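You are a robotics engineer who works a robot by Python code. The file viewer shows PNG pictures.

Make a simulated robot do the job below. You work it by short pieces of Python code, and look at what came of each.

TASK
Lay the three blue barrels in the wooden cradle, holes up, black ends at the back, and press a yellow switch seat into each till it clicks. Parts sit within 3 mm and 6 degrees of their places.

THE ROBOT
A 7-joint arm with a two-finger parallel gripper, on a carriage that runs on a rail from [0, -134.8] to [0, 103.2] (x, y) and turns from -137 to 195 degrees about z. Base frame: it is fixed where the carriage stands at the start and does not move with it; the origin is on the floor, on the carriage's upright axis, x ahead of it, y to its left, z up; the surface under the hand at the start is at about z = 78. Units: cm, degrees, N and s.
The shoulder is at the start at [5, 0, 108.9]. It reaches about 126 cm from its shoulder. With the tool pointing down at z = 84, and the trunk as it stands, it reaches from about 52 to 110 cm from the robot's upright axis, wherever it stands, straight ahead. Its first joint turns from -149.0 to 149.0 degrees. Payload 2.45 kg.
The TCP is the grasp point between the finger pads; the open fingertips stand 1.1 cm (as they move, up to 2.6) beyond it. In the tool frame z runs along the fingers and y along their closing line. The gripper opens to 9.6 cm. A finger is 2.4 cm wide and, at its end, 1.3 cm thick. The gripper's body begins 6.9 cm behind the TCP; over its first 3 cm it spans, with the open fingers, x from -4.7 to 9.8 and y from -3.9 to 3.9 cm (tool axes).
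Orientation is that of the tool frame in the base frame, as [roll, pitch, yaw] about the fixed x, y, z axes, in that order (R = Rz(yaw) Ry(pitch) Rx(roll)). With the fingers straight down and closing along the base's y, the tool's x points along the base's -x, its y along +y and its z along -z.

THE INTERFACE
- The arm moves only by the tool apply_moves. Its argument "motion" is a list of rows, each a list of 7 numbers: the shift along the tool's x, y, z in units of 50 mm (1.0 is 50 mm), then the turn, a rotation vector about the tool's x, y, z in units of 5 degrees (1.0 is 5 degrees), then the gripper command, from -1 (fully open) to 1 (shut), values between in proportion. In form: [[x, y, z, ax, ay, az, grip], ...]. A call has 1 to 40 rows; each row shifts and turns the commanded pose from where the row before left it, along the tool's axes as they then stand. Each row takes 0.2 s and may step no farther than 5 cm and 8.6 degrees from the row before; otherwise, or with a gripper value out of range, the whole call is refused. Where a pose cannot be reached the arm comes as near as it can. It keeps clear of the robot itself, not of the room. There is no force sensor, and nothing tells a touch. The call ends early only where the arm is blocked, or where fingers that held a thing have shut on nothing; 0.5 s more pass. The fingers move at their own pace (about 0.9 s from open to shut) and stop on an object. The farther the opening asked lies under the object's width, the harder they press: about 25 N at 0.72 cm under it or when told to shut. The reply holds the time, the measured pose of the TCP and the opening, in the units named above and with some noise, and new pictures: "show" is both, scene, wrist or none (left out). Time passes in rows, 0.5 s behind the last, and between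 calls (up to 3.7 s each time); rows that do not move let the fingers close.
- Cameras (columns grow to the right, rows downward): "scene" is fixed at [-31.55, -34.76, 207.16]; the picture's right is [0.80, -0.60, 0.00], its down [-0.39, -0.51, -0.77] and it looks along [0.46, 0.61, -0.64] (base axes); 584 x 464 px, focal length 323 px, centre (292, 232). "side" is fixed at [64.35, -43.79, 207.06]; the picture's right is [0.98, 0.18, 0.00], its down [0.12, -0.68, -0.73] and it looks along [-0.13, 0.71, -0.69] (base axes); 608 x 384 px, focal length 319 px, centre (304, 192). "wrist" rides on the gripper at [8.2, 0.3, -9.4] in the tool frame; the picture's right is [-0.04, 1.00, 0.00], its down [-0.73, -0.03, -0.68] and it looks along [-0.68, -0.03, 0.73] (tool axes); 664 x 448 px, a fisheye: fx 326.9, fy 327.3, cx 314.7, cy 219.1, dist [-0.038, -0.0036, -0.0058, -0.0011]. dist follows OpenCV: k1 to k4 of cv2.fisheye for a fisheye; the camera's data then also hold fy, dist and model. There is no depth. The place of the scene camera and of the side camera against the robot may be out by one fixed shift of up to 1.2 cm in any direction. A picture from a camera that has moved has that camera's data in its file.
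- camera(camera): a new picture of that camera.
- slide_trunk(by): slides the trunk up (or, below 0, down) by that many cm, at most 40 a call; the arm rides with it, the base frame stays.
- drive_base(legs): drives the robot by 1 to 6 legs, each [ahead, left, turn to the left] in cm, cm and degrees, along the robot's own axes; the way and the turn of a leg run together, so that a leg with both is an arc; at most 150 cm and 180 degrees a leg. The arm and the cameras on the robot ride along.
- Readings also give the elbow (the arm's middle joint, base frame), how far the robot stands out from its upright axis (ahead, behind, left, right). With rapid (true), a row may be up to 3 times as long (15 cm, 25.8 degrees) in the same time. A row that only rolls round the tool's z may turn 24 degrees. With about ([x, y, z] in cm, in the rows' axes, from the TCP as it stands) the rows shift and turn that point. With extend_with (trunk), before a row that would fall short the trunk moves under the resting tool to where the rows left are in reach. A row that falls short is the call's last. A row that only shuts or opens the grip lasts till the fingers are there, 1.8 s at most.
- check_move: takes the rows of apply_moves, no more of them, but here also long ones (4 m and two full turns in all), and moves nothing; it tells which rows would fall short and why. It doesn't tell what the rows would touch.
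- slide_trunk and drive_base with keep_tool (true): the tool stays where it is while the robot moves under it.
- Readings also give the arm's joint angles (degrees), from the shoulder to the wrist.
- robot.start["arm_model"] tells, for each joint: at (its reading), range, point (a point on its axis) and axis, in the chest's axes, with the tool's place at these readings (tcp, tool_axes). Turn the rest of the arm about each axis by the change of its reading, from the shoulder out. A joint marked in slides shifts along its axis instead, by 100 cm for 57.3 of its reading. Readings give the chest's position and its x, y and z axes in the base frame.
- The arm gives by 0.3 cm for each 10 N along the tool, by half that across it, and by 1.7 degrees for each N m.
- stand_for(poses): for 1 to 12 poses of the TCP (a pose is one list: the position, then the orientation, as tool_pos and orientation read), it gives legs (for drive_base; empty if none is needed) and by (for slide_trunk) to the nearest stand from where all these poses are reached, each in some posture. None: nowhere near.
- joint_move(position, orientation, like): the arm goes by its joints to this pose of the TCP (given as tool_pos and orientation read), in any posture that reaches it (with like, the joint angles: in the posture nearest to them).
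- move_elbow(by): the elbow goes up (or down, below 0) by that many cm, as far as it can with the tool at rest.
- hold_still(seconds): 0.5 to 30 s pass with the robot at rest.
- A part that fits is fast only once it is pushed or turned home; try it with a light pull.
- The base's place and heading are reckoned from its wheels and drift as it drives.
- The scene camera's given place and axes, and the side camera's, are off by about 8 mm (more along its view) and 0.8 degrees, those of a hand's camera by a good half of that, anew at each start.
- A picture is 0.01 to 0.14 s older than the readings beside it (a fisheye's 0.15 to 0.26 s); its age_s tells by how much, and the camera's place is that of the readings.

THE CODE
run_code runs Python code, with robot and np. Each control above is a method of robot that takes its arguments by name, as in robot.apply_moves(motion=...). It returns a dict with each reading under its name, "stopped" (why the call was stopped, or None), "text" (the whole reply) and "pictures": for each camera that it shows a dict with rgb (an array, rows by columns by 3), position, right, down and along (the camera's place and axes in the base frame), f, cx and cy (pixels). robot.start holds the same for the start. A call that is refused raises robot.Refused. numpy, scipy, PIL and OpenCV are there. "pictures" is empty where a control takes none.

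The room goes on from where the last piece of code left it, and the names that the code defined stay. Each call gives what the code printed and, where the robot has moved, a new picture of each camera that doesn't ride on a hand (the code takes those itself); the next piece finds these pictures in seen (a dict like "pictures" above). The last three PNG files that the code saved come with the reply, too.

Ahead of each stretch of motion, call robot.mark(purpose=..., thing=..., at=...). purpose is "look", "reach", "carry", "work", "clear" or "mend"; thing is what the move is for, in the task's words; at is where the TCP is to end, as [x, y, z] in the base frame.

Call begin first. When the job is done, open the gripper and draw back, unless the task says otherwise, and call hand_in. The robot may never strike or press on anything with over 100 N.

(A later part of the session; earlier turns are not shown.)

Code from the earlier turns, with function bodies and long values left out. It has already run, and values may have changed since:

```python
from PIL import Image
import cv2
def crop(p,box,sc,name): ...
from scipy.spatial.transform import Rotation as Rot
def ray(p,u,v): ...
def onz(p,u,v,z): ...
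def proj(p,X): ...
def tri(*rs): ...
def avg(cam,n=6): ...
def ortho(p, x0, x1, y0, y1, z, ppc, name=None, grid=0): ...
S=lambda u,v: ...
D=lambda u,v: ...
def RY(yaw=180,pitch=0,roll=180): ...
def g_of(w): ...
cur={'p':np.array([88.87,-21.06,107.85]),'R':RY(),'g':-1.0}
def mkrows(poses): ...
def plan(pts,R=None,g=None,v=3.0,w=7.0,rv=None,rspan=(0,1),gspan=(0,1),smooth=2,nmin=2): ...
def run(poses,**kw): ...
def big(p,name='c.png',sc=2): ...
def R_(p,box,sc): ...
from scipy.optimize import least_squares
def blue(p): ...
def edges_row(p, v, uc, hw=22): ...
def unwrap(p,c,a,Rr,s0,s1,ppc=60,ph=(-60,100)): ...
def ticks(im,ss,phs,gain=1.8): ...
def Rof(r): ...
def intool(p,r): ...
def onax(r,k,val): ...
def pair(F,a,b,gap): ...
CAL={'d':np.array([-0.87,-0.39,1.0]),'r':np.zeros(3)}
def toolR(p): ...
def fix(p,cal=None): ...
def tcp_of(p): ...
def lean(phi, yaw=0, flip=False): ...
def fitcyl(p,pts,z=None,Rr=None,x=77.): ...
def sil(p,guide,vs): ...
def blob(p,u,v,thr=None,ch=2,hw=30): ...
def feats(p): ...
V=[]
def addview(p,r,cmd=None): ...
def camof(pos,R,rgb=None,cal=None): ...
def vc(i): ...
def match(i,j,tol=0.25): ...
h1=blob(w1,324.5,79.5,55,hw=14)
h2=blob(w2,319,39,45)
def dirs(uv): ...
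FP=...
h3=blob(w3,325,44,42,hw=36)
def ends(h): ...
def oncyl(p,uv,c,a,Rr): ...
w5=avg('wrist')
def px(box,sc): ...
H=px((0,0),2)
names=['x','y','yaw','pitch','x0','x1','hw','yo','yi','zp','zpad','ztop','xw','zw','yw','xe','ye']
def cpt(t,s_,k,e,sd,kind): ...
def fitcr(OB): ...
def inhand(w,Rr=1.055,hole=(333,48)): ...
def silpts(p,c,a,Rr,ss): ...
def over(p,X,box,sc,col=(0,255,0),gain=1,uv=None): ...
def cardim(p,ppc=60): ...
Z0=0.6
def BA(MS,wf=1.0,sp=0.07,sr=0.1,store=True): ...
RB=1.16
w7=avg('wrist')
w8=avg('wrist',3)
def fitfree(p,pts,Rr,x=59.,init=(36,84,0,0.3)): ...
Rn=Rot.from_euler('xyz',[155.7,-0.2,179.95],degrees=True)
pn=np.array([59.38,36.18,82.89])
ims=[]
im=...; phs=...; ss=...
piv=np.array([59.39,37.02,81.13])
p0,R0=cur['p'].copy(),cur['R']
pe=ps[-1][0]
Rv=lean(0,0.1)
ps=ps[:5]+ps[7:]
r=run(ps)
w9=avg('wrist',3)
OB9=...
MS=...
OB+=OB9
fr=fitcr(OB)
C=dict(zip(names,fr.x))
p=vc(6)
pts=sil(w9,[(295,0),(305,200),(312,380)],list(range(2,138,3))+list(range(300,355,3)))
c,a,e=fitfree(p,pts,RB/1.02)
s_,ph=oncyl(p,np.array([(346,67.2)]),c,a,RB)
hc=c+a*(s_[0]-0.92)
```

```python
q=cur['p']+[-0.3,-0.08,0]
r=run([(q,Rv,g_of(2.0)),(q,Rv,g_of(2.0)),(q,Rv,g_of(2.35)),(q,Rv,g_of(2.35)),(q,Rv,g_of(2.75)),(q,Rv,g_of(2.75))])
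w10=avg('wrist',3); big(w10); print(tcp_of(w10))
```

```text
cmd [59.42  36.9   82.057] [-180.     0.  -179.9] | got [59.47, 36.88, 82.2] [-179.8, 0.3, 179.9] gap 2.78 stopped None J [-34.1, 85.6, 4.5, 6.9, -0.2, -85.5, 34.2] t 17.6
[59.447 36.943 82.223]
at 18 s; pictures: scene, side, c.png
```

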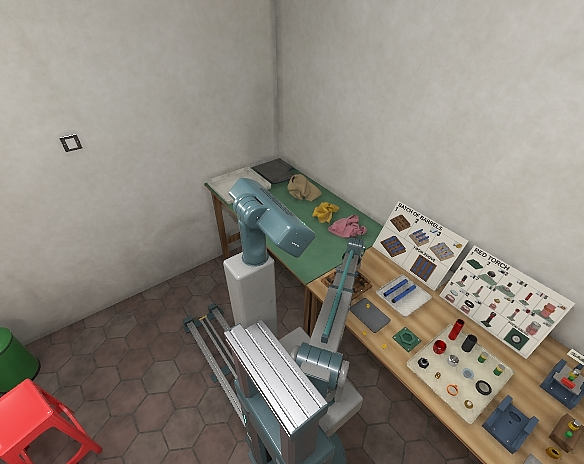

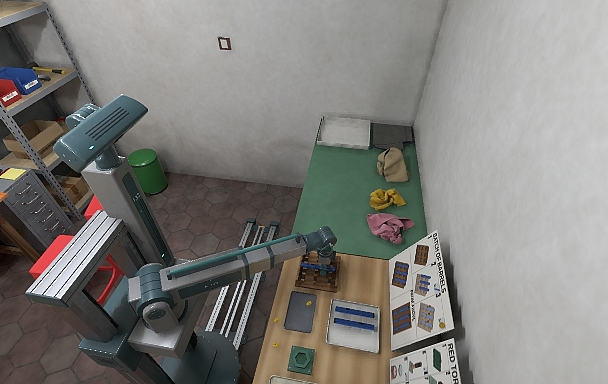

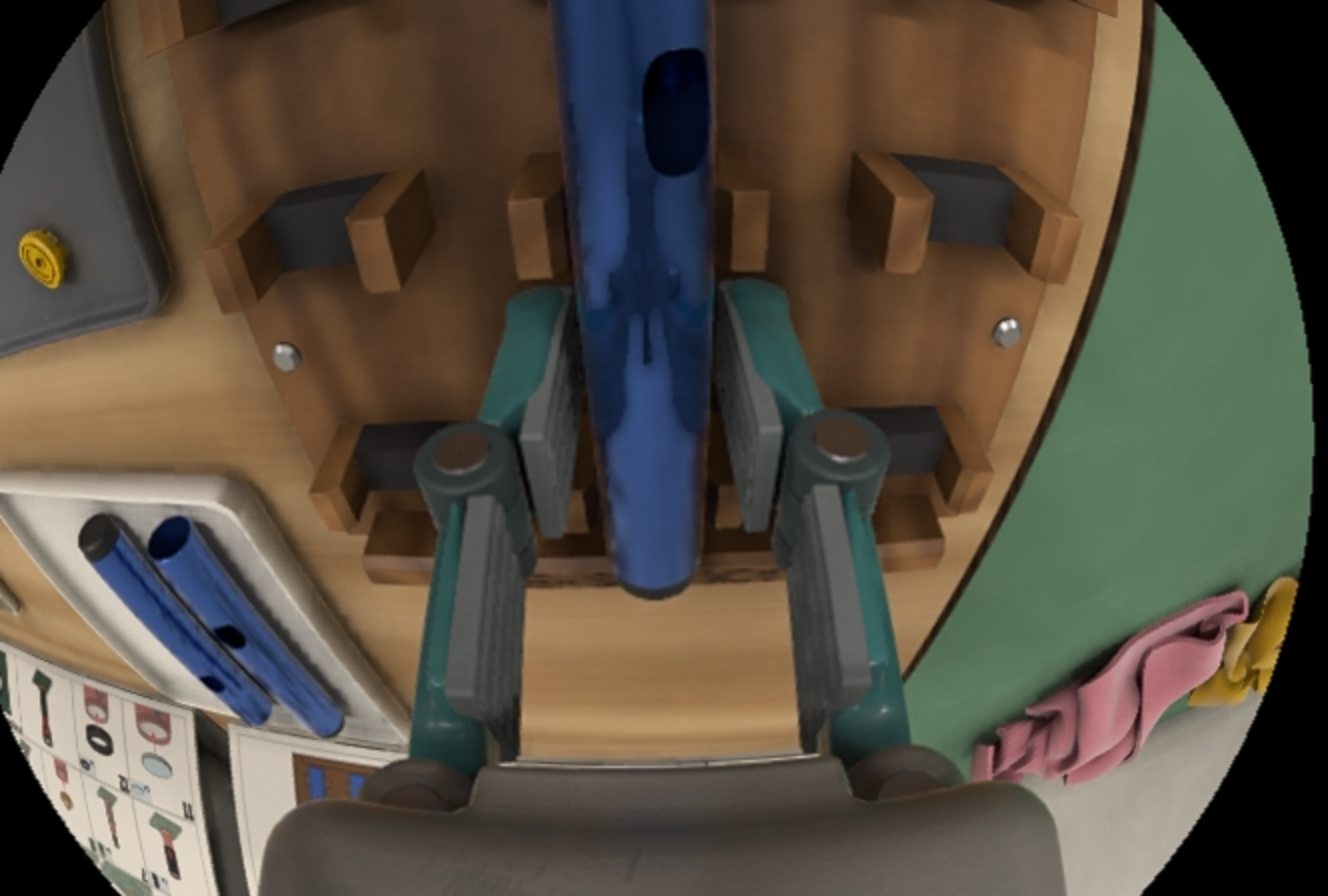

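```python
i10=addview(w10,r); MS+=[(6,7,a_,b_) for a_,b_ in []]
def track(i,j,pts):
    g=lambda k:cv2.cvtColor(V[k]['rgb'],cv2.COLOR_RGB2GRAY)
    q,st,er=cv2.calcOpticalFlowPyrLK(g(i),g(j),np.array(pts,np.float32).reshape(-1,1,2),None,winSize=(13,13),maxLevel=2); return q[:,0]
def locate(i,X,uv,store=True):
    v=V[i]
    def res(x):
        c=camof(v['p']+x[:3],Rot.from_rotvec(np.radians(x[3:]))*v['R']); return np.r_[(proj(c,X)-uv).ravel()/0.6,x[:3]/0.1,x[3:]/0.15]
    f=least_squares(res,np.zeros(6),loss='soft_l1'); v['pb'],v['Rb']=v['p']+f.x[:3],Rot.from_rotvec(np.radians(f.x[3:]))*v['R']
    print('located',v['pb'],'minus cmd',v['pb']-v['cmd'],v['Rb'].as_euler('xyz',degrees=True),'px',np.median(abs(f.fun[:-6]))*.6)
locate(7,np.array([cpt(fr.x,*o[2]) for o in OB9]),track(6,7,[o[1] for o in OB9]))
p=vc(7); pts=sil(w10,[(298,0),(305,130),(315,270)],list(range(2,138,3))+list(range(222,275,3))); c,a,e=fitfree(p,pts,RB/1.025,init=(37,81.3,0,0))
s_,ph=oncyl(p,blob(w10,338,55,48,hw=40),c,a,RB); hc=c+a*(s_.min()+s_.max())/2
print('c',c,'a',a,e,'hole',hc,np.ptp(s_),ph.min(),ph.max(),'end',onax(ray(p,*H(654,600)),0,hc[0]+10.95))
Image.fromarray(ticks(*unwrap(p,c,a,RB,-6.5,-3,160,(-80,90)),1.5)).save('b.png')
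Image.fromarray(over(p,silpts(p,c,a,RB,np.arange(-8,6,.3)),(240,0,400,320),3.5)).save('a.png')
```

```text
located [59.445 36.967 81.837] minus cmd [ 0.025  0.067 -0.221] [ 179.9      0.198 -179.956] px 0.506792845603087
c [59.    36.789 76.461] a [ 0.599 -0.017 -0.8  ] 0.302123624721379 hole [53.417 36.949 83.919] 5.786691497500893 5.339140164040462 69.1543078829958 end [64.367 36.911 82.784]
at 18 s; pictures: b.png, a.png
```

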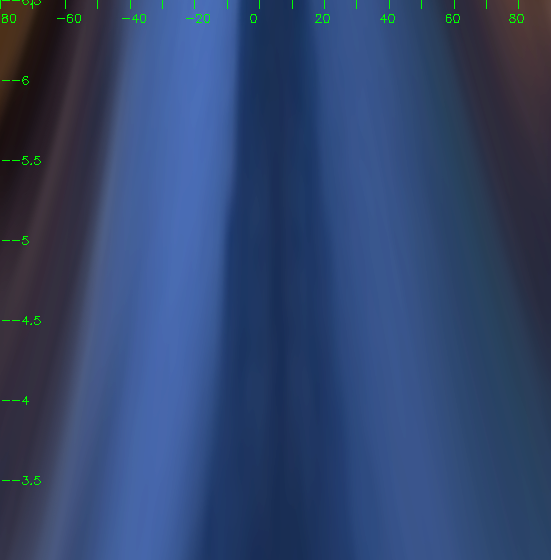

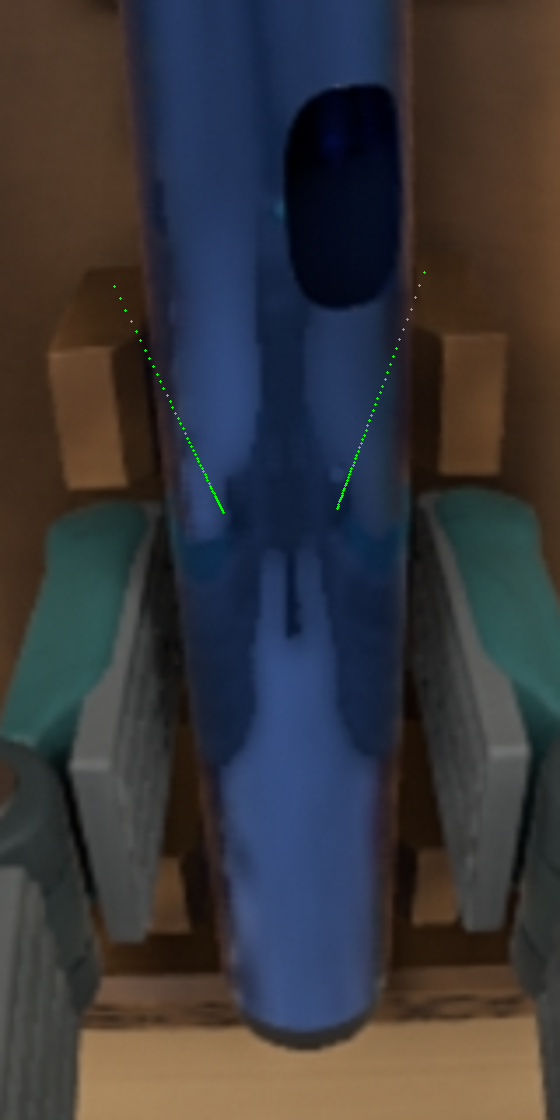

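```python
tr=track(6,7,[o[1] for o in OB9]); OB+=[(7,np.array(t,float),o[2]) for t,o in zip(tr,OB9)]
for i,v in enumerate(V):
    v['meas']=v['p'].copy()
    if i!=3: v['p']=0.4*v['meas']+0.6*v['cmd']
obset={tuple(np.round(o[1],3)) for o in OB}; MS=[m for m in MS if tuple(np.round(m[2],3)) not in obset]
def addview(p,r,wc=0.6):
    P=np.mean([tcp_of(p),np.array(r['tool_pos'])],0); Rm=Rot.concatenate([Rot.from_matrix(toolR(p)),Rof(r)]).mean()
    V.append({'rgb':p['rgb'],'meas':P,'p':(1-wc)*P+wc*cur['p'],'R':Rm,'f':feats(p),'cmd':cur['p'].copy()}); print('view',len(V)-1,'meas-cmd',P-cur['p']); return len(V)-1
def BA2(sp=0.05,sr=0.1):
    global CT,C
    n=len(V); I=np.array([m[0] for m in MS]);J=np.array([m[1] for m in MS]); D1=dirs([m[2] for m in MS]);D2=dirs([m[3] for m in MS])
    keys=sorted(set(o[2] for o in OB)); ki=np.array([keys.index(o[2]) for o in OB]); oi=np.array([o[0] for o in OB]); ouv=np.array([o[1] for o in OB])
    def un(x):
        cal={'d':x[:3],'r':np.radians(x[3:6])}; P=[V[i]['p']+x[8+6*i:11+6*i] for i in range(n)]; Rs=[Rot.from_rotvec(np.radians(x[11+6*i:14+6*i]))*V[i]['R'] for i in range(n)]
        return cal,P,Rs
    rob=lambda e:np.sign(e)*np.sqrt(2*np.log1p(e**2/2))
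    def res(x):
        cal,P,Rs=un(x); cs=[camof(P[i],Rs[i],None,cal) for i in range(n)]
        O=np.array([c['position'] for c in cs]); W=np.array([[c['right'],c['down'],c['along']] for c in cs])
        a=np.einsum('ni,nij->nj',D1,W[I]);b=np.einsum('ni,nij->nj',D2,W[J]);t=O[J]-O[I]
        e=np.sum(np.cross(a,b)*t,1)/np.sqrt(np.sum(np.cross(t,a)**2,1)+np.sum(np.cross(t,b)**2,1))*327/0.35
        tc=camof(np.zeros(3),Rot.identity(),None,cal)
        fe=(proj(tc,[[sx*x[6],y,x[7] if k else Z0] for _,sx,y,k in FP])-np.array([q[0] for q in FP])).ravel()
        pr=x[8:8+6*n].reshape(n,6)/[sp,sp,sp,sr,sr,sr]
        X=np.array([cpt(x[8+6*n:],*k) for k in keys])[ki]
        ce=np.concatenate([(proj(cs[i],X[oi==i])-ouv[oi==i]).ravel() for i in np.unique(oi)])/0.5
        return np.r_[rob(e),fe,pr.ravel(),x[3:6]/0.5,x[:3]/1.0,rob(ce)]
    x0=np.r_[CAL['d'],np.degrees(CAL['r']),1.13,2.1,np.concatenate([np.r_[v.get('pb',v['p'])-v['p'],np.degrees((v.get('Rb',v['R'])*v['R'].inv()).as_rotvec())] for v in V]),CT]
    f=least_squares(res,x0,max_nfev=40); cal,P,Rs=un(f.x); CAL.update(cal); CT=f.x[8+6*n:]; C=dict(zip(names,CT))
    for i in range(n): V[i]['pb'],V[i]['Rb']=P[i],Rs[i]
    print('cal',f.x[:8]); print({k:round(float(v),2) for k,v in C.items()}); print(np.array([np.r_[v['pb']-v['cmd'],v['meas']-v['cmd']] for v in V]))
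CT=fr.x.copy(); BA2()
def edges2(p,v,uc):
    f=p['rgb'][v].astype(float); b=(f[:,2]-f[:,0])/(f.sum(1)+20); out=[]
    for sg in(-1,1):
        u=int(uc)
        while b[u]>-0.02 and abs(u-uc)<90: u+=sg
        out.append(u-sg*(-0.02-b[u])/(b[u-sg]-b[u]+1e-9))
    return out
def sil2(p,guide,vs):
    pts=[]
    for v in vs:
        l,r_=edges2(p,v,np.interp(v,[g[1] for g in guide],[g[0] for g in guide])); pts+=[(l,v,-1),(r_,v,1)]
    return pts
p=vc(7); pts=sil2(w10,[(298,0),(305,130),(322,270)],list(range(2,138,3))+list(range(222,280,3))); zb=C['zpad']+RB
(y,yaw,Rr),e=fitcyl(p,pts,zb,x=59); print(y,yaw,Rr,e); c=np.array([59,y,zb]); a=np.array([1,yaw/57.3,0])
s_,ph=oncyl(p,blob(w10,338,55,48,hw=40),c,a,RB); hc=c+a*(s_.min()+s_.max())/2
print('hole',hc,np.ptp(s_),ph.min(),ph.max(),'end',onax(ray(p,*H(654,600)),0,hc[0]+10.95))
Image.fromarray(ticks(*unwrap(p,c,a,RB,-6.5,-3,160,(-80,90)),1.5)).save('b.png')
Image.fromarray(over(p,silpts(p,c,a,RB,np.arange(-8,6,.3)),(240,0,400,320),3.5,gain=1.5)).save('a.png')
```

```text
cal [-0.821 -0.24   0.492  0.4   -0.043  0.521  1.138  2.096]
{'x': 62.71, 'y': 36.87, 'yaw': -0.02, 'pitch': 5.99, 'x0': -11.81, 'x1': -6.39, 'hw': 0.69, 'yo': 1.96, 'yi': 1.19, 'zp': 79.34, 'zpad': 80.32, 'ztop': 81.65, 'xw': 2.65, 'zw': 80.94, 'yw': 7.96, 'xe': 3.74, 'ye': 9.42}
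[[ 0.039 -0.073 -0.075  0.053 -0.053 -0.038]
 [-0.006 -0.02  -0.015 -0.041  0.027  0.007]
 [-0.193 -0.034  0.084 -0.006  0.013  0.043]
 [-0.035  0.117  0.363 -0.179  0.009  0.309]
 [ 0.048  0.081 -0.077 -0.064  0.06   0.003]
 [-0.065 -0.114  0.206 -0.02   0.012  0.041]
 [-0.029  0.045  0.022 -0.024 -0.008 -0.006]
 [ 0.035  0.032 -0.118  0.038  0.012  0.154]]
36.91773359860186 0.0011155170129532289 1.0524434745326026 0.0408947443499384
hole [54.375 36.918 81.484] 2.5370786420290803 4.355140383166116 83.54276496033182 end [65.325 36.864 82.299]
at 18 s; pictures: b.png, a.png
```

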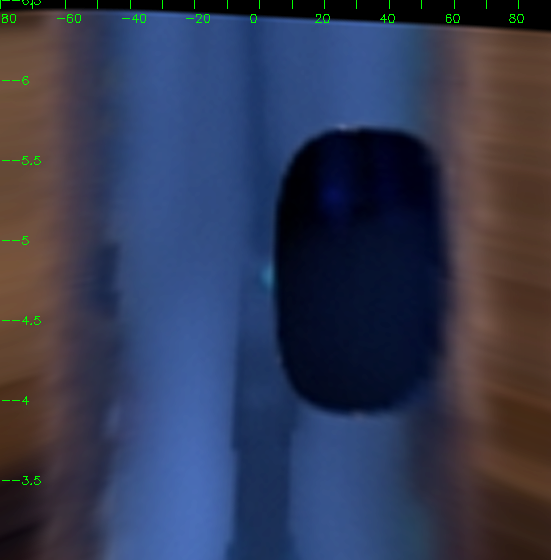

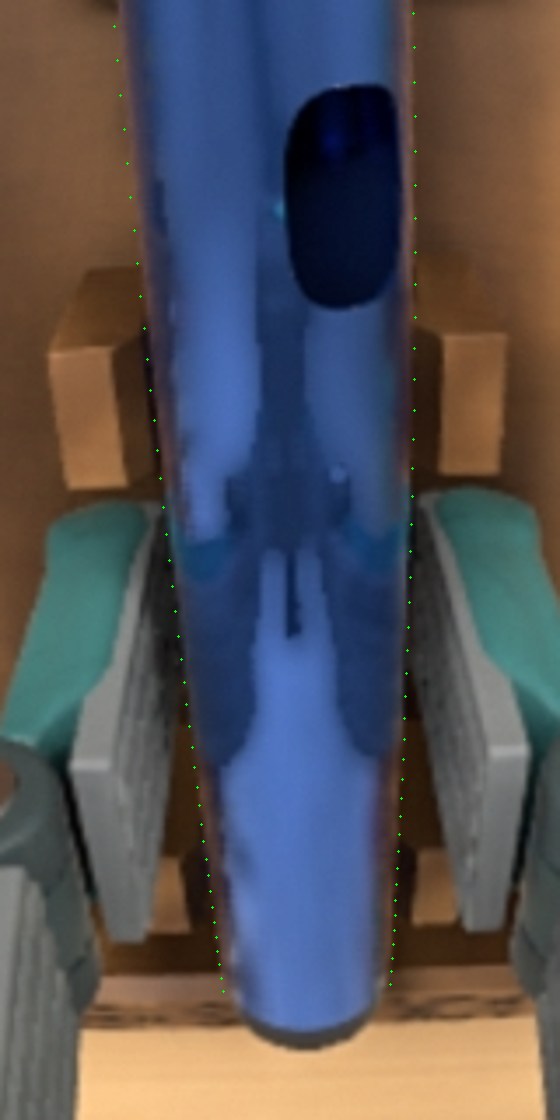

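```python
LS={1:(np.array([70-88.87,9.5+21.06,99-107.85])*.5/11,[0,0,0]),2:(np.array([6.744,.944,-14.12])*.5/6,[-9*.5/6,0,0.03]),4:(np.array([-19.6,21.5,3.6])/29.3*1.5,[31.5*.0417/.8,0,0]),5:(np.array([1.78,4.36,-7.23])*.5/4,[1.8/8,0,0]),6:(np.array([.1,0,-.35]),[0,0,0])}
for v in V: v['p0'],v['R0']=v['p'].copy(),v['R']
def BA2(sp=0.05,sr=0.1,show=True):
    global CT,C,LAM
    n=len(V); I=np.array([m[0] for m in MS]);J=np.array([m[1] for m in MS]); D1=dirs([m[2] for m in MS]);D2=dirs([m[3] for m in MS])
    keys=sorted(set(o[2] for o in OB)); ki=np.array([keys.index(o[2]) for o in OB]); oi=np.array([o[0] for o in OB]); ouv=np.array([o[1] for o in OB])
    ls=np.array([np.r_[LS[i][0],LS[i][1]] if i in LS else np.zeros(6) for i in range(n)])
    def un(x):
        cal={'d':x[:3],'r':np.radians(x[3:6])}; P=[V[i]['p']+x[8+6*i:11+6*i] for i in range(n)]; Rs=[Rot.from_rotvec(np.radians(x[11+6*i:14+6*i]))*V[i]['R'] for i in range(n)]
        return cal,P,Rs
    rob=lambda e:np.sign(e)*np.sqrt(2*np.log1p(e**2/2))
    def res(x):
        cal,P,Rs=un(x); cs=[camof(P[i],Rs[i],None,cal) for i in range(n)]
        O=np.array([c['position'] for c in cs]); W=np.array([[c['right'],c['down'],c['along']] for c in cs])
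        a=np.einsum('ni,nij->nj',D1,W[I]);b=np.einsum('ni,nij->nj',D2,W[J]);t=O[J]-O[I]
        e=np.sum(np.cross(a,b)*t,1)/np.sqrt(np.sum(np.cross(t,a)**2,1)+np.sum(np.cross(t,b)**2,1))*327/0.35
        tc=camof(np.zeros(3),Rot.identity(),None,cal)
        fe=(proj(tc,[[sx*x[6],y,x[7] if k else x[-2]] for _,sx,y,k in FP])-np.array([q[0] for q in FP])).ravel()
        pr=(x[8:8+6*n].reshape(n,6)+x[-1]*ls)/(np.array([sp,sp,sp,sr,sr,sr])+0.03*abs(ls))
        X=np.array([cpt(x[8+6*n:-2],*k) for k in keys])[ki]
        ce=np.concatenate([(proj(cs[i],X[oi==i])-ouv[oi==i]).ravel() for i in np.unique(oi)])/0.5
        return np.r_[rob(e),fe,pr.ravel(),x[3:6]/0.5,x[:3]/1.0,rob(ce),(x[-2]-0.9)/0.4]
    x0=np.r_[CAL['d'],np.degrees(CAL['r']),1.13,2.1,np.concatenate([np.r_[v.get('pb',v['p'])-v['p'],np.degrees((v.get('Rb',v['R'])*v['R'].inv()).as_rotvec())] for v in V]),CT,0.7,0.2]
    f=least_squares(res,x0,max_nfev=40); cal,P,Rs=un(f.x); CAL.update(cal); CT=f.x[8+6*n:-2]; C=dict(zip(names,CT))
    for i in range(n): V[i]['pb'],V[i]['Rb']=P[i],Rs[i]
    sd=np.sqrt(np.diag(np.linalg.pinv(f.jac.T@f.jac)))
    print('cal',f.x[:8],'Z0,lam',f.x[-2:],'sd',sd[:6],sd[-2:],f.cost); print({k:round(float(v),2) for k,v in C.items()})
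    if show: print(f.x[8:8+6*n].reshape(n,6)+f.x[-1]*ls)
BA2()
for k in(0,1): print('hole',tri(*[ray(vc(i),*ends(h)[k]) for i,h in((1,h1),(2,h2),(3,h3))]))
print('end',tri(ray(vc(1),295+228/8-.5,160+165/8-.5),ray(vc(2),295+195/8-.5,205+204/8-.5),ray(vc(3),295+240/8-.5,250+201/8-.5)))
print('card',tri(ray(vc(1),303,217.5),ray(vc(2),290,271.5),ray(vc(3),291.2,307.8),ray(vc(4),*H(257,736))))
```

```text
cal [-0.838 -0.259  0.576  0.33  -0.005  0.505  1.136  2.172] Z0,lam [0.672 0.158] sd [0.037 0.023 0.133 0.061 0.086 0.074] [0.138 0.032] 600.66618425204
{'x': 62.72, 'y': 36.82, 'yaw': -0.03, 'pitch': 5.99, 'x0': -11.8, 'x1': -6.39, 'hw': 0.69, 'yo': 1.96, 'yi': 1.19, 'zp': 79.33, 'zpad': 80.31, 'ztop': 81.64, 'xw': 2.65, 'zw': 80.92, 'yw': 7.96, 'xe': 3.73, 'ye': 9.42}
[[ 0.015 -0.057 -0.074 -0.057 -0.035 -0.018]
 [-0.093  0.127 -0.04  -0.146  0.136 -0.059]
 [-0.138 -0.056  0.024  0.186 -0.064 -0.006]
 [ 0.124  0.081  0.109 -0.06  -0.02  -0.009]
 [-0.073  0.167  0.004 -0.04  -0.057  0.092]
 [-0.022 -0.114  0.135 -0.084 -0.041 -0.002]
 [-0.     0.008  0.046  0.118  0.001 -0.025]
 [ 0.024 -0.014 -0.109  0.077  0.037  0.019]]
hole (array([70.86 ,  9.838, 80.399]), [0.014, 0.008, 0.007])
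hole (array([72.674,  9.739, 80.366]), [0.027, 0.011, 0.016])
end (array([82.832,  9.321, 80.255]), [0.094, 0.033, 0.062])
card (array([89.889,  6.49 , 78.22 ]), [0.062, 0.058, 0.074, 0.077])
at 18 s; pictures: none, as the robot has not moved
```

```python
RB=1.125
def rest(ps,n=1): return ps+[ps[-1]]*n
def arc(ax,ph0,ph1,zt0,zt1,g,n,flip=False,yaw=0,dz=(0,0)):
    sp=np.minimum(1,np.minimum(np.arange(n)+1,n-np.arange(n))/2); out=[]
    for s_ in np.cumsum(sp)/sp.sum():
        Q=lean(ph0+(ph1-ph0)*s_,yaw,flip); out.append((ax+[0,0,dz[0]+(dz[1]-dz[0])*s_]-Q.apply([0,0,zt0+(zt1-zt0)*s_]),Q,g))
    return out
ax=np.array([59.45,36.86,81.44])
ps=arc(ax,0,16,1.1,1.55,g_of(2.75),3); ps+=[ps[-1],(ps[-1][0],ps[-1][1],g_of(1.9))]
r=run(rest(ps))
w11=avg('wrist',3); big(w11); i=addview(w11,r)
```

```text
cmd [59.45  37.287 82.93 ] [-164.    0.  180.] | got [59.43, 37.12, 82.98] [-163.9, 0.2, -180.0] gap 2.23 stopped None J [-38.5, 85.8, 5.6, 7.9, -12.8, -95.7, 38.3] t 19.6
view 8 meas-cmd [-0.03  -0.031  0.009]
at 20 s; pictures: scene, side, c.png
```

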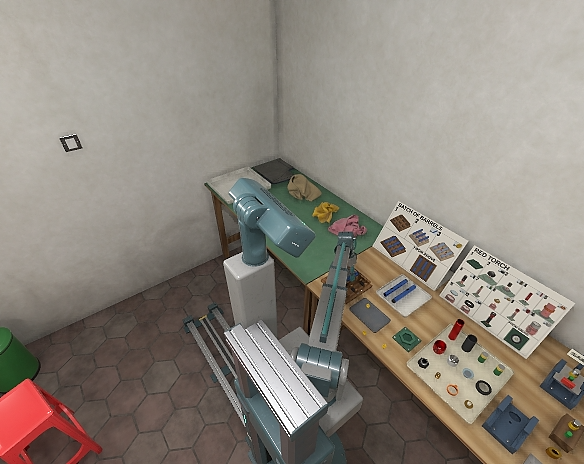

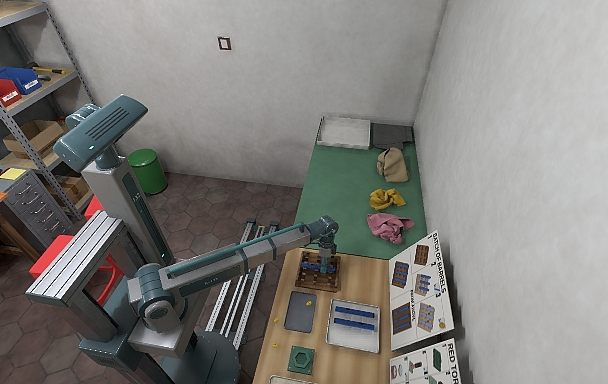

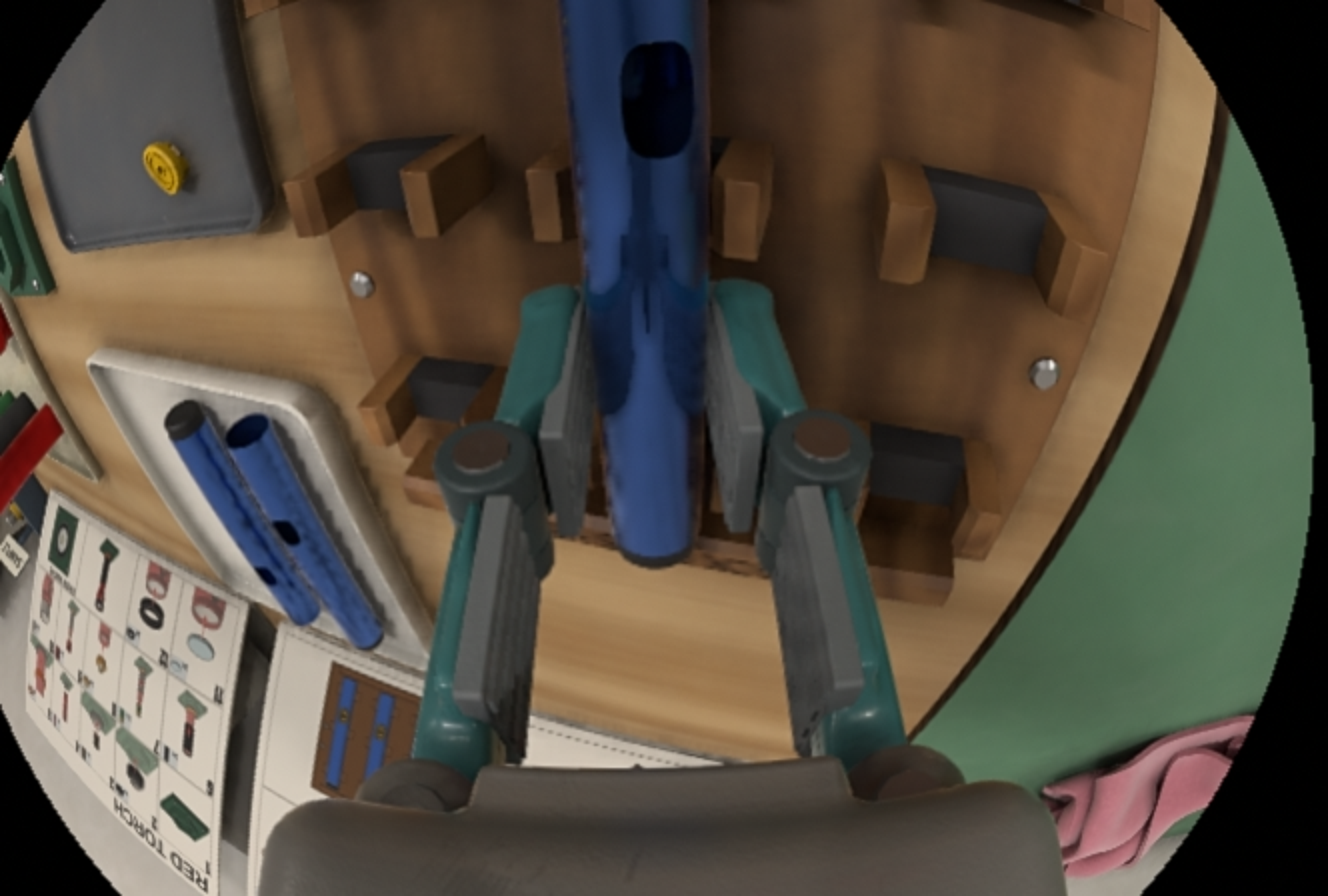

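```python
def holefit(p,c,a,s0,name='a.png',thr=None):
    im,ss,phs=unwrap(p,c,a,RB,s0-1.5,s0+1.5,160,(-88,88)); b=im[...,2].astype(float)+im[...,1]
    k=int(len(ss)/2); mid=(abs(phs)<50); j=np.argmin(np.where(mid,cv2.blur(b,(101,101))[k],1e9))
    lo=np.percentile(b[k-60:k+60,j-30:j+30],80); hi=np.median(b[np.r_[0:50,-50:0]][:,j-60:j+60]); m=(b<(thr or lo+0.35*(hi-lo))).astype(np.uint8)
    m=cv2.morphologyEx(m,cv2.MORPH_OPEN,cv2.getStructuringElement(cv2.MORPH_ELLIPSE,(71,71)))
    n,lab=cv2.connectedComponents(m); mm=lab==lab[k,j]; I,J=np.nonzero(mm)
    print('hole s %.2f len %.2f | phi %.1f..%.1f mid %.1f centroid %.1f'%(ss[I].mean(),np.ptp(ss[I]),phs[J].min(),phs[J].max(),(phs[J].min()+phs[J].max())/2,phs[J].mean()))
    o=ticks(im,ss,phs,1.6); cv2.drawContours(o,cv2.findContours(mm.astype(np.uint8),cv2.RETR_EXTERNAL,cv2.CHAIN_APPROX_NONE)[0],-1,(255,255,0),1)
    if name: Image.fromarray(o).save(name)
    return ss[I].mean(),(phs[J].min()+phs[J].max())/2
tc5,c5,a5=inhand(w5,RB/1.027); holefit(tc5,c5,a5,-5.2,None)
tc=camof(np.zeros(3),RY(),w11['rgb']); holefit(tc,c5+[0,0,.05],a5,-5.2)
Image.fromarray(over(tc,silpts(tc,c5+[0,0,.05],a5,RB,np.arange(-8,6,.2)),(260,0,380,150),6,gain=1.5)).save('b.png')
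ks=[(s_,k,e,sd,'ot') for s_ in(-1,0,1) for k in(0,1,2) for e in(-1,1) for sd in(-1,1)]
Image.fromarray(over(vc(8),[cpt(CT,*k) for k in ks],(110,0,590,310),3,gain=1.3)).save('c.png')
```

```text
axis [ 0.    0.01 -1.61] yaw,pitch [-0.167 -0.483] 0.008670098116690948
hole s -5.28 len 1.80 | phi -4.0..52.4 mid 24.2 centroid 24.0
hole s -5.23 len 1.78 | phi -12.2..44.4 mid 16.1 centroid 16.0
at 20 s; pictures: a.png, b.png, c.png
```

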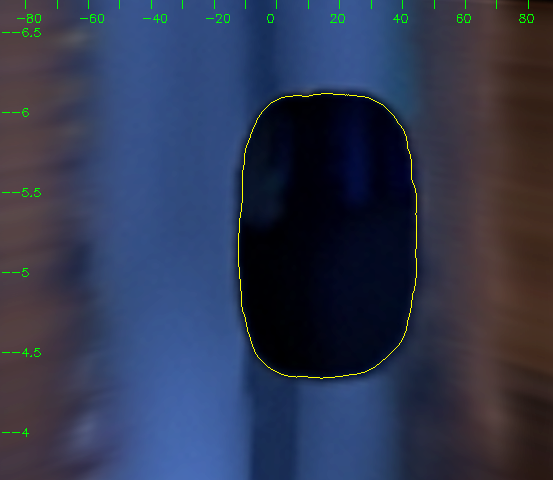

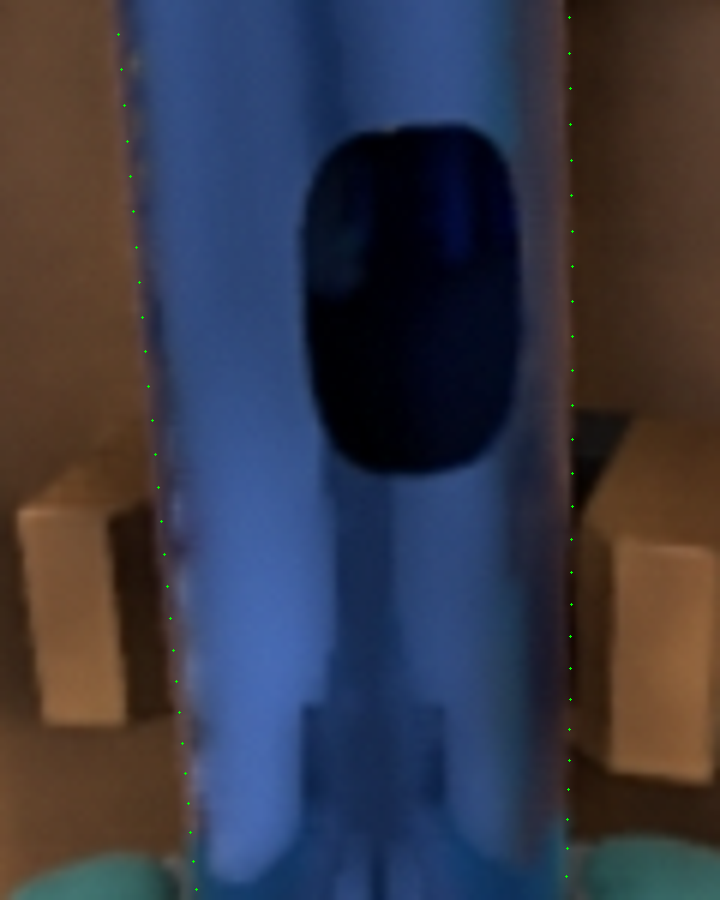

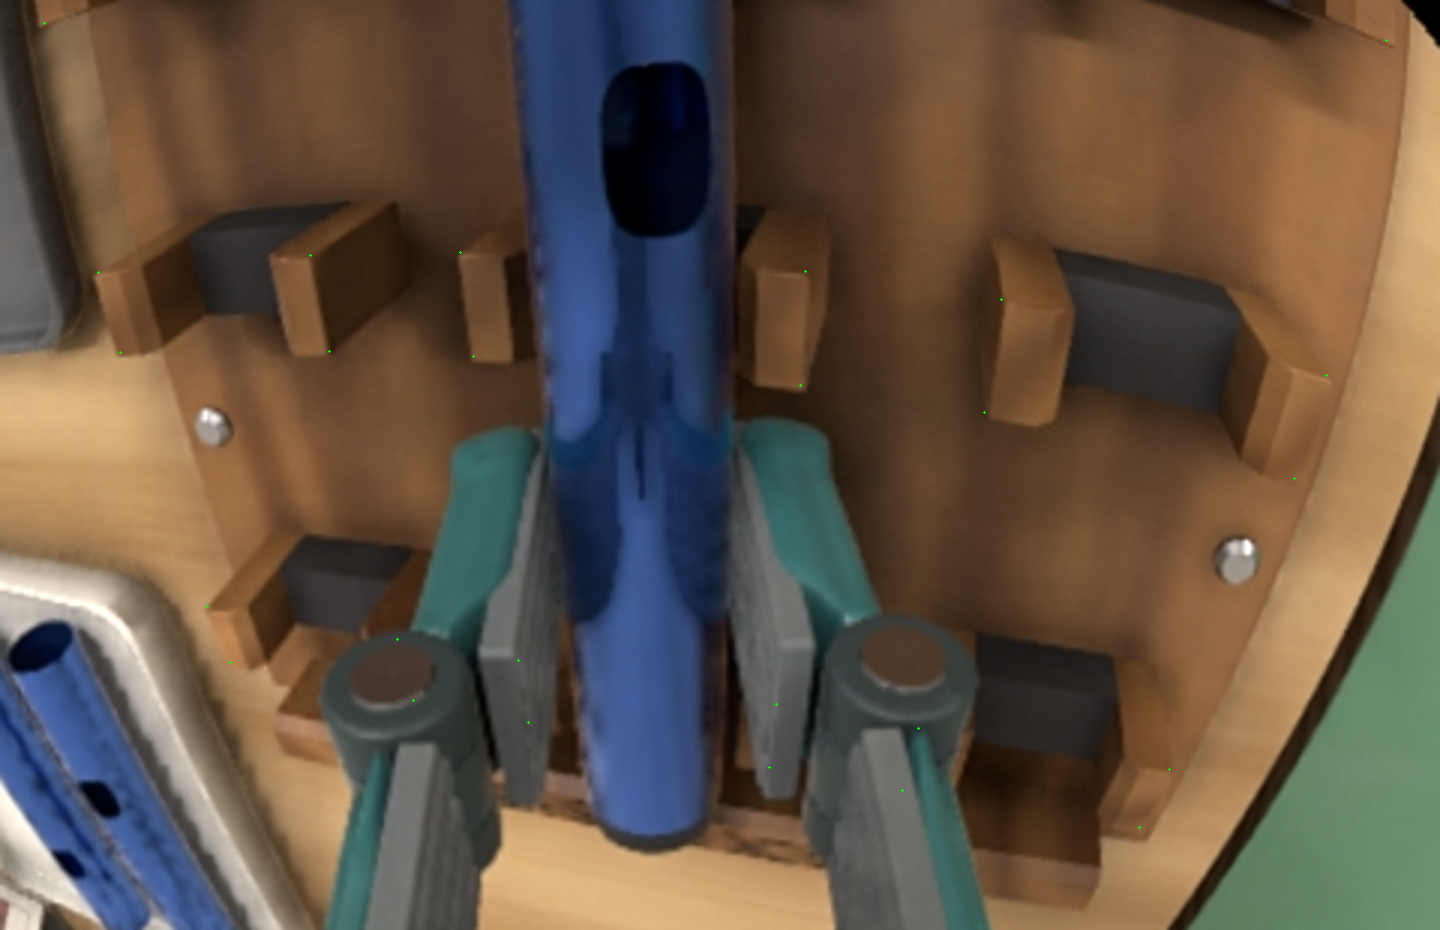

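```python
ax=np.array([59.46,36.85,81.44]); g=g_of(1.9)
ps=[(cur['p']+[0,0,.2],cur['R'],g)]+arc(ax,16,-16.1,1.55,1.55,g,6,dz=(.2,.2)); q,Q,_=ps[-1]; q=q-[0,0,.17]
ps+=[(q,Q,g),(q,Q,g),(q,Q,g_of(3.0))]
r=run(ps)
w12=avg('wrist',3); big(w12); i=addview(w12,r)
tc=camof(np.zeros(3),RY(),w12['rgb']); holefit(tc,c5+[0,0,.05],a5,-5.2)
Image.fromarray(over(tc,silpts(tc,c5+[0,0,.05],a5,RB,np.arange(-8,6,.2)),(260,0,380,150),6,gain=1.5)).save('b.png')
```

```text
cmd [59.46  36.42  82.959] [163.9   0.  180. ] | got [59.42, 36.29, 83.03] [164.0, 0.1, -179.9] gap 2.98 stopped None J [-29.1, 85.3, 3.6, 5.8, 14.3, -77.5, 26.9] t 22.1
view 9 meas-cmd [-0.048 -0.025  0.055]
hole s -5.24 len 1.81 | phi -16.1..40.6 mid 12.3 centroid 12.3
at 22 s; pictures: scene, side, c.png, a.png, b.png
```

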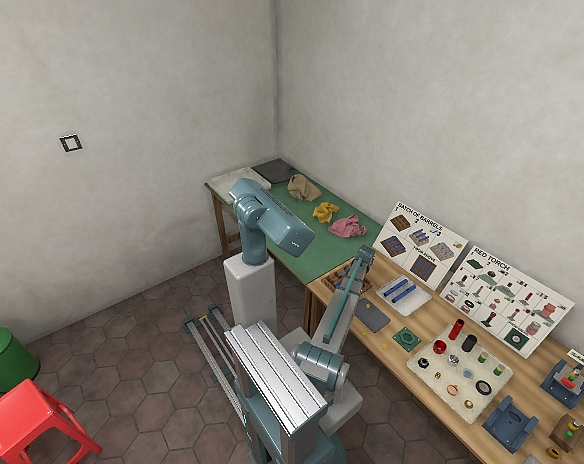

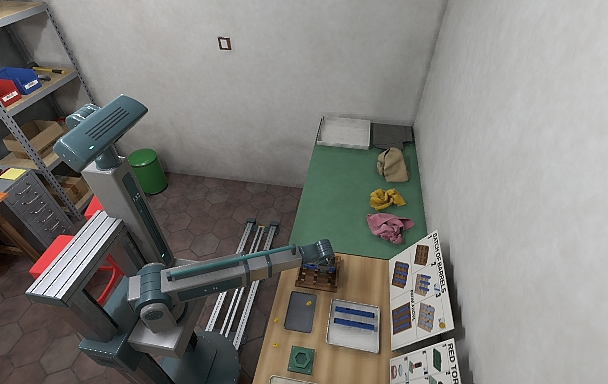

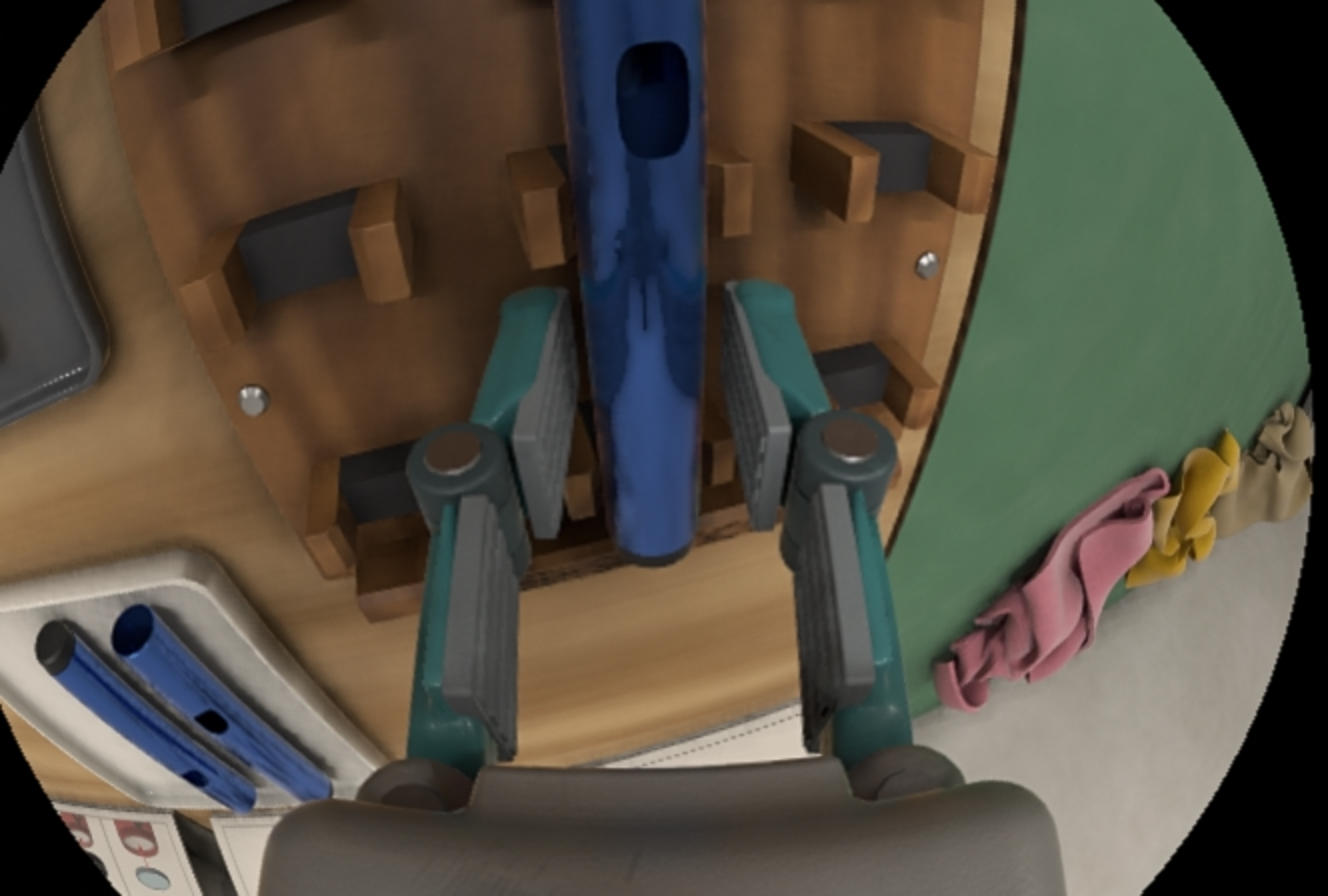

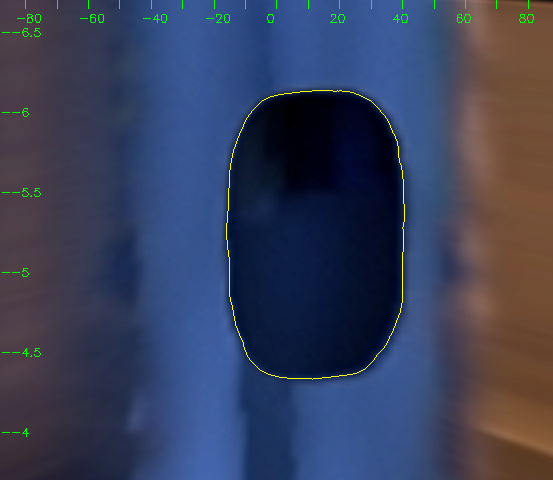

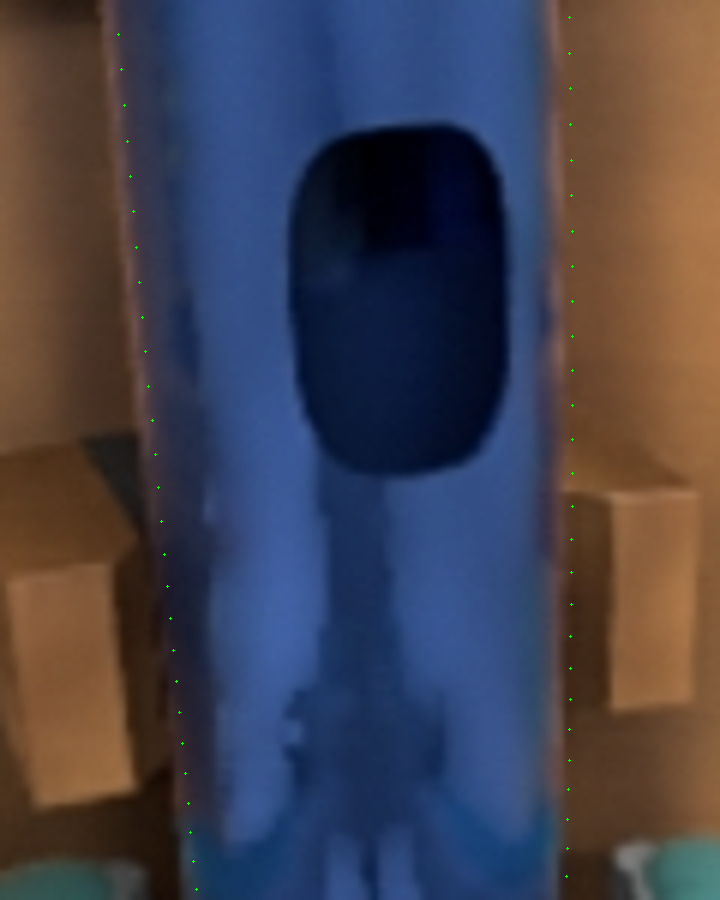

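```python
print('C hole',tri(ray(vc(4),*H(305,570)),ray(vc(8),*H(286,532)),ray(vc(9),*H(210,721))),'C front',tri(ray(vc(4),*H(253,480)),ray(vc(8),*H(248,431)),ray(vc(9),*H(133,629))))
print('B hole',tri(ray(vc(4),*H(267,658)),ray(vc(8),*H(266,576)),ray(vc(9),*H(193,778))),'B end',tri(ray(vc(4),*H(162,517)),ray(vc(8),*H(181,415)),ray(vc(9),*H(53,643))))
robot.mark(purpose='clear',thing='blue barrel',at=[59.5,35,88])
up=cur['p']-cur['R'].apply([0,0,3.2]); ps=plan([up],v=2.2,nmin=1)
sv=dict(cur); cur.update(p=up); ps2=plan([up+[1.5,-2,4],(75,21,89.5),(77.0,19.05,85.3)],R=lean(0,-1.2),g=g_of(3.3),v=3.2); cur.update(sv)
run(ps)
robot.mark(purpose='reach',thing='blue barrel',at=[77,19.05,81.2])
r=run(rest(ps2))
w13=avg('wrist',3); big(w13); i=addview(w13,r)
```

```text
C hole (array([71.768, 19.633, 80.685]), [0.058, 0.041, 0.043]) C front (array([66.728, 19.334, 79.662]), [0.048, 0.027, 0.059])
B hole (array([77.536, 14.421, 80.656]), [0.059, 0.065, 0.067]) B end (array([66.825, 14.287, 79.756]), [0.052, 0.123, 0.093])
cmd [59.46  35.533 86.034] [163.9   0.  180. ] | got [59.43, 35.55, 86.11] [164.0, 0.1, -179.9] gap 2.98 stopped None J [-28.4, 88.1, 3.4, 5.7, 14.3, -80.4, 27.0] t 23.2
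cmd [77.   19.05 85.3 ] [180.    0.  178.8] | got [76.96, 18.99, 85.34] [-180.0, 0.1, 179.0] gap 3.3 stopped None J [-14.7, 88.5, 7.1, 9.2, 0.0, -88.4, 15.7] t 25.7
view 10 meas-cmd [-0.057 -0.017 -0.   ]
at 26 s; pictures: scene, side, c.png
```

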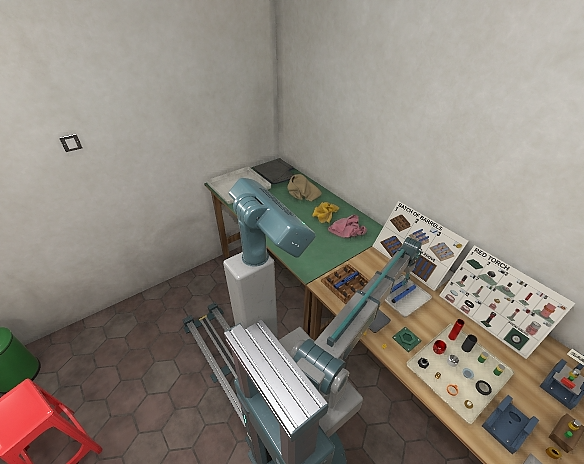

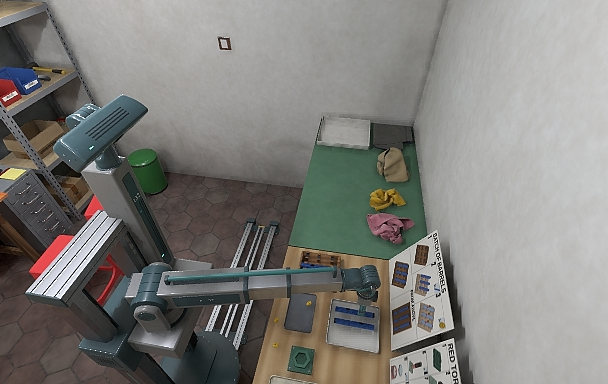

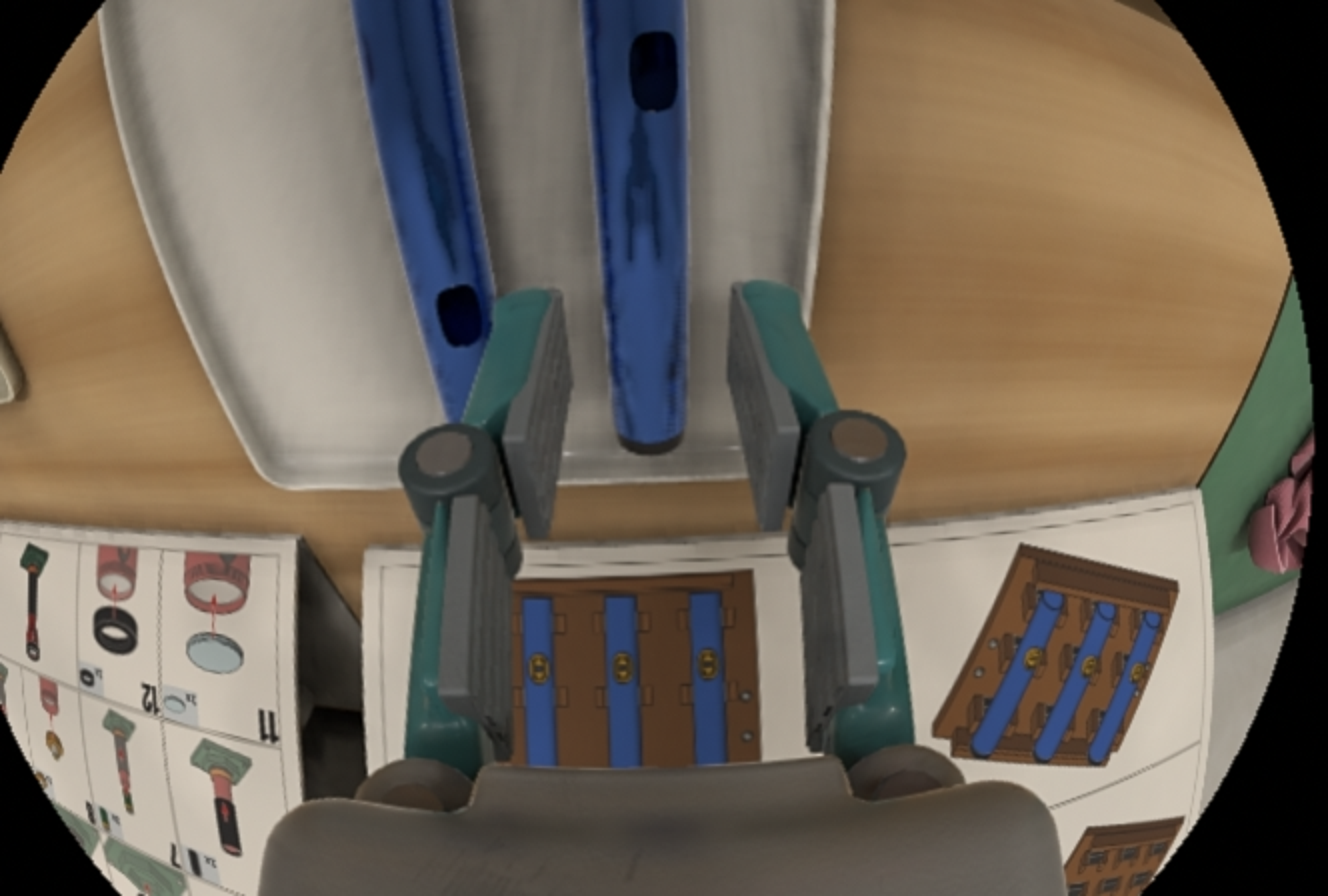

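```python
p=vc(10); res={}
for nm,gd,vs,s0 in(('C',[(305,0),(322,215)],range(2,212,3),-5.3),('B',[(201,0),(222,135)],range(2,135,3),0.5)):
    pts=sil(w13,gd,vs)
    for z in(79.3,79.7,79.5):
        (y,yaw,Rr),e=fitcyl(p,pts,z); print(nm,z,y,yaw,Rr,e)
    res[nm]=(y,yaw)+holefit(p,np.array([77,y,79.5]),[1,yaw/57.3,0],s0,nm+'.png')
print(res)
print('C hole',tri(ray(vc(4),*H(305,570)),ray(vc(8),*H(286,532)),ray(vc(9),*H(210,721)),ray(p,*H(654,70))))
print('B hole',tri(ray(vc(4),*H(267,658)),ray(vc(8),*H(266,576)),ray(vc(9),*H(193,778)),ray(p,*H(460,316))))
im=Image.fromarray(w13['rgb']).crop((460,265,600,390)).rotate(180).resize((1120,1000),Image.BICUBIC); im.save('c.png')
```

```text
C 79.3 19.00212726797606 -1.1938738634723611 1.0739764670088356 0.014211150885213427
C 79.7 19.00408163652978 -1.1938720166366252 1.0450346160966348 0.013828166622268292
C 79.5 19.003104454036603 -1.193872688165998 1.0595055312284574 0.014019658984707627
hole s -5.31 len 0.88 | phi -1.1..25.3 mid 12.1 centroid 12.5
B 79.3 13.839154222691484 -1.114802554486117 1.0663087128405282 0.00858876779767527
B 79.7 13.980508794454297 -1.1150035687234399 1.0375744698631366 0.008357166543601574
B 79.5 13.909831619868568 -1.1149029626579683 1.0519416079952129 0.008472965551714041
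hole s 0.80 len 1.74 | phi -4.3..55.6 mid 25.6 centroid 24.8
{'C': (np.float64(19.003104454036603), np.float64(-1.193872688165998), np.float64(-5.313062230437546), np.float64(12.108459204801816)), 'B': (np.float64(13.909831619868568), np.float64(-1.1149029626579683), np.float64(0.796158770093951), np.float64(25.636629367612876))}
C hole (array([72.005, 19.476, 80.544]), [0.125, 0.036, 0.06, 0.061])
B hole (array([77.669, 14.341, 80.6  ]), [0.092, 0.027, 0.08, 0.058])
at 26 s; pictures: C.png, B.png, c.png
```

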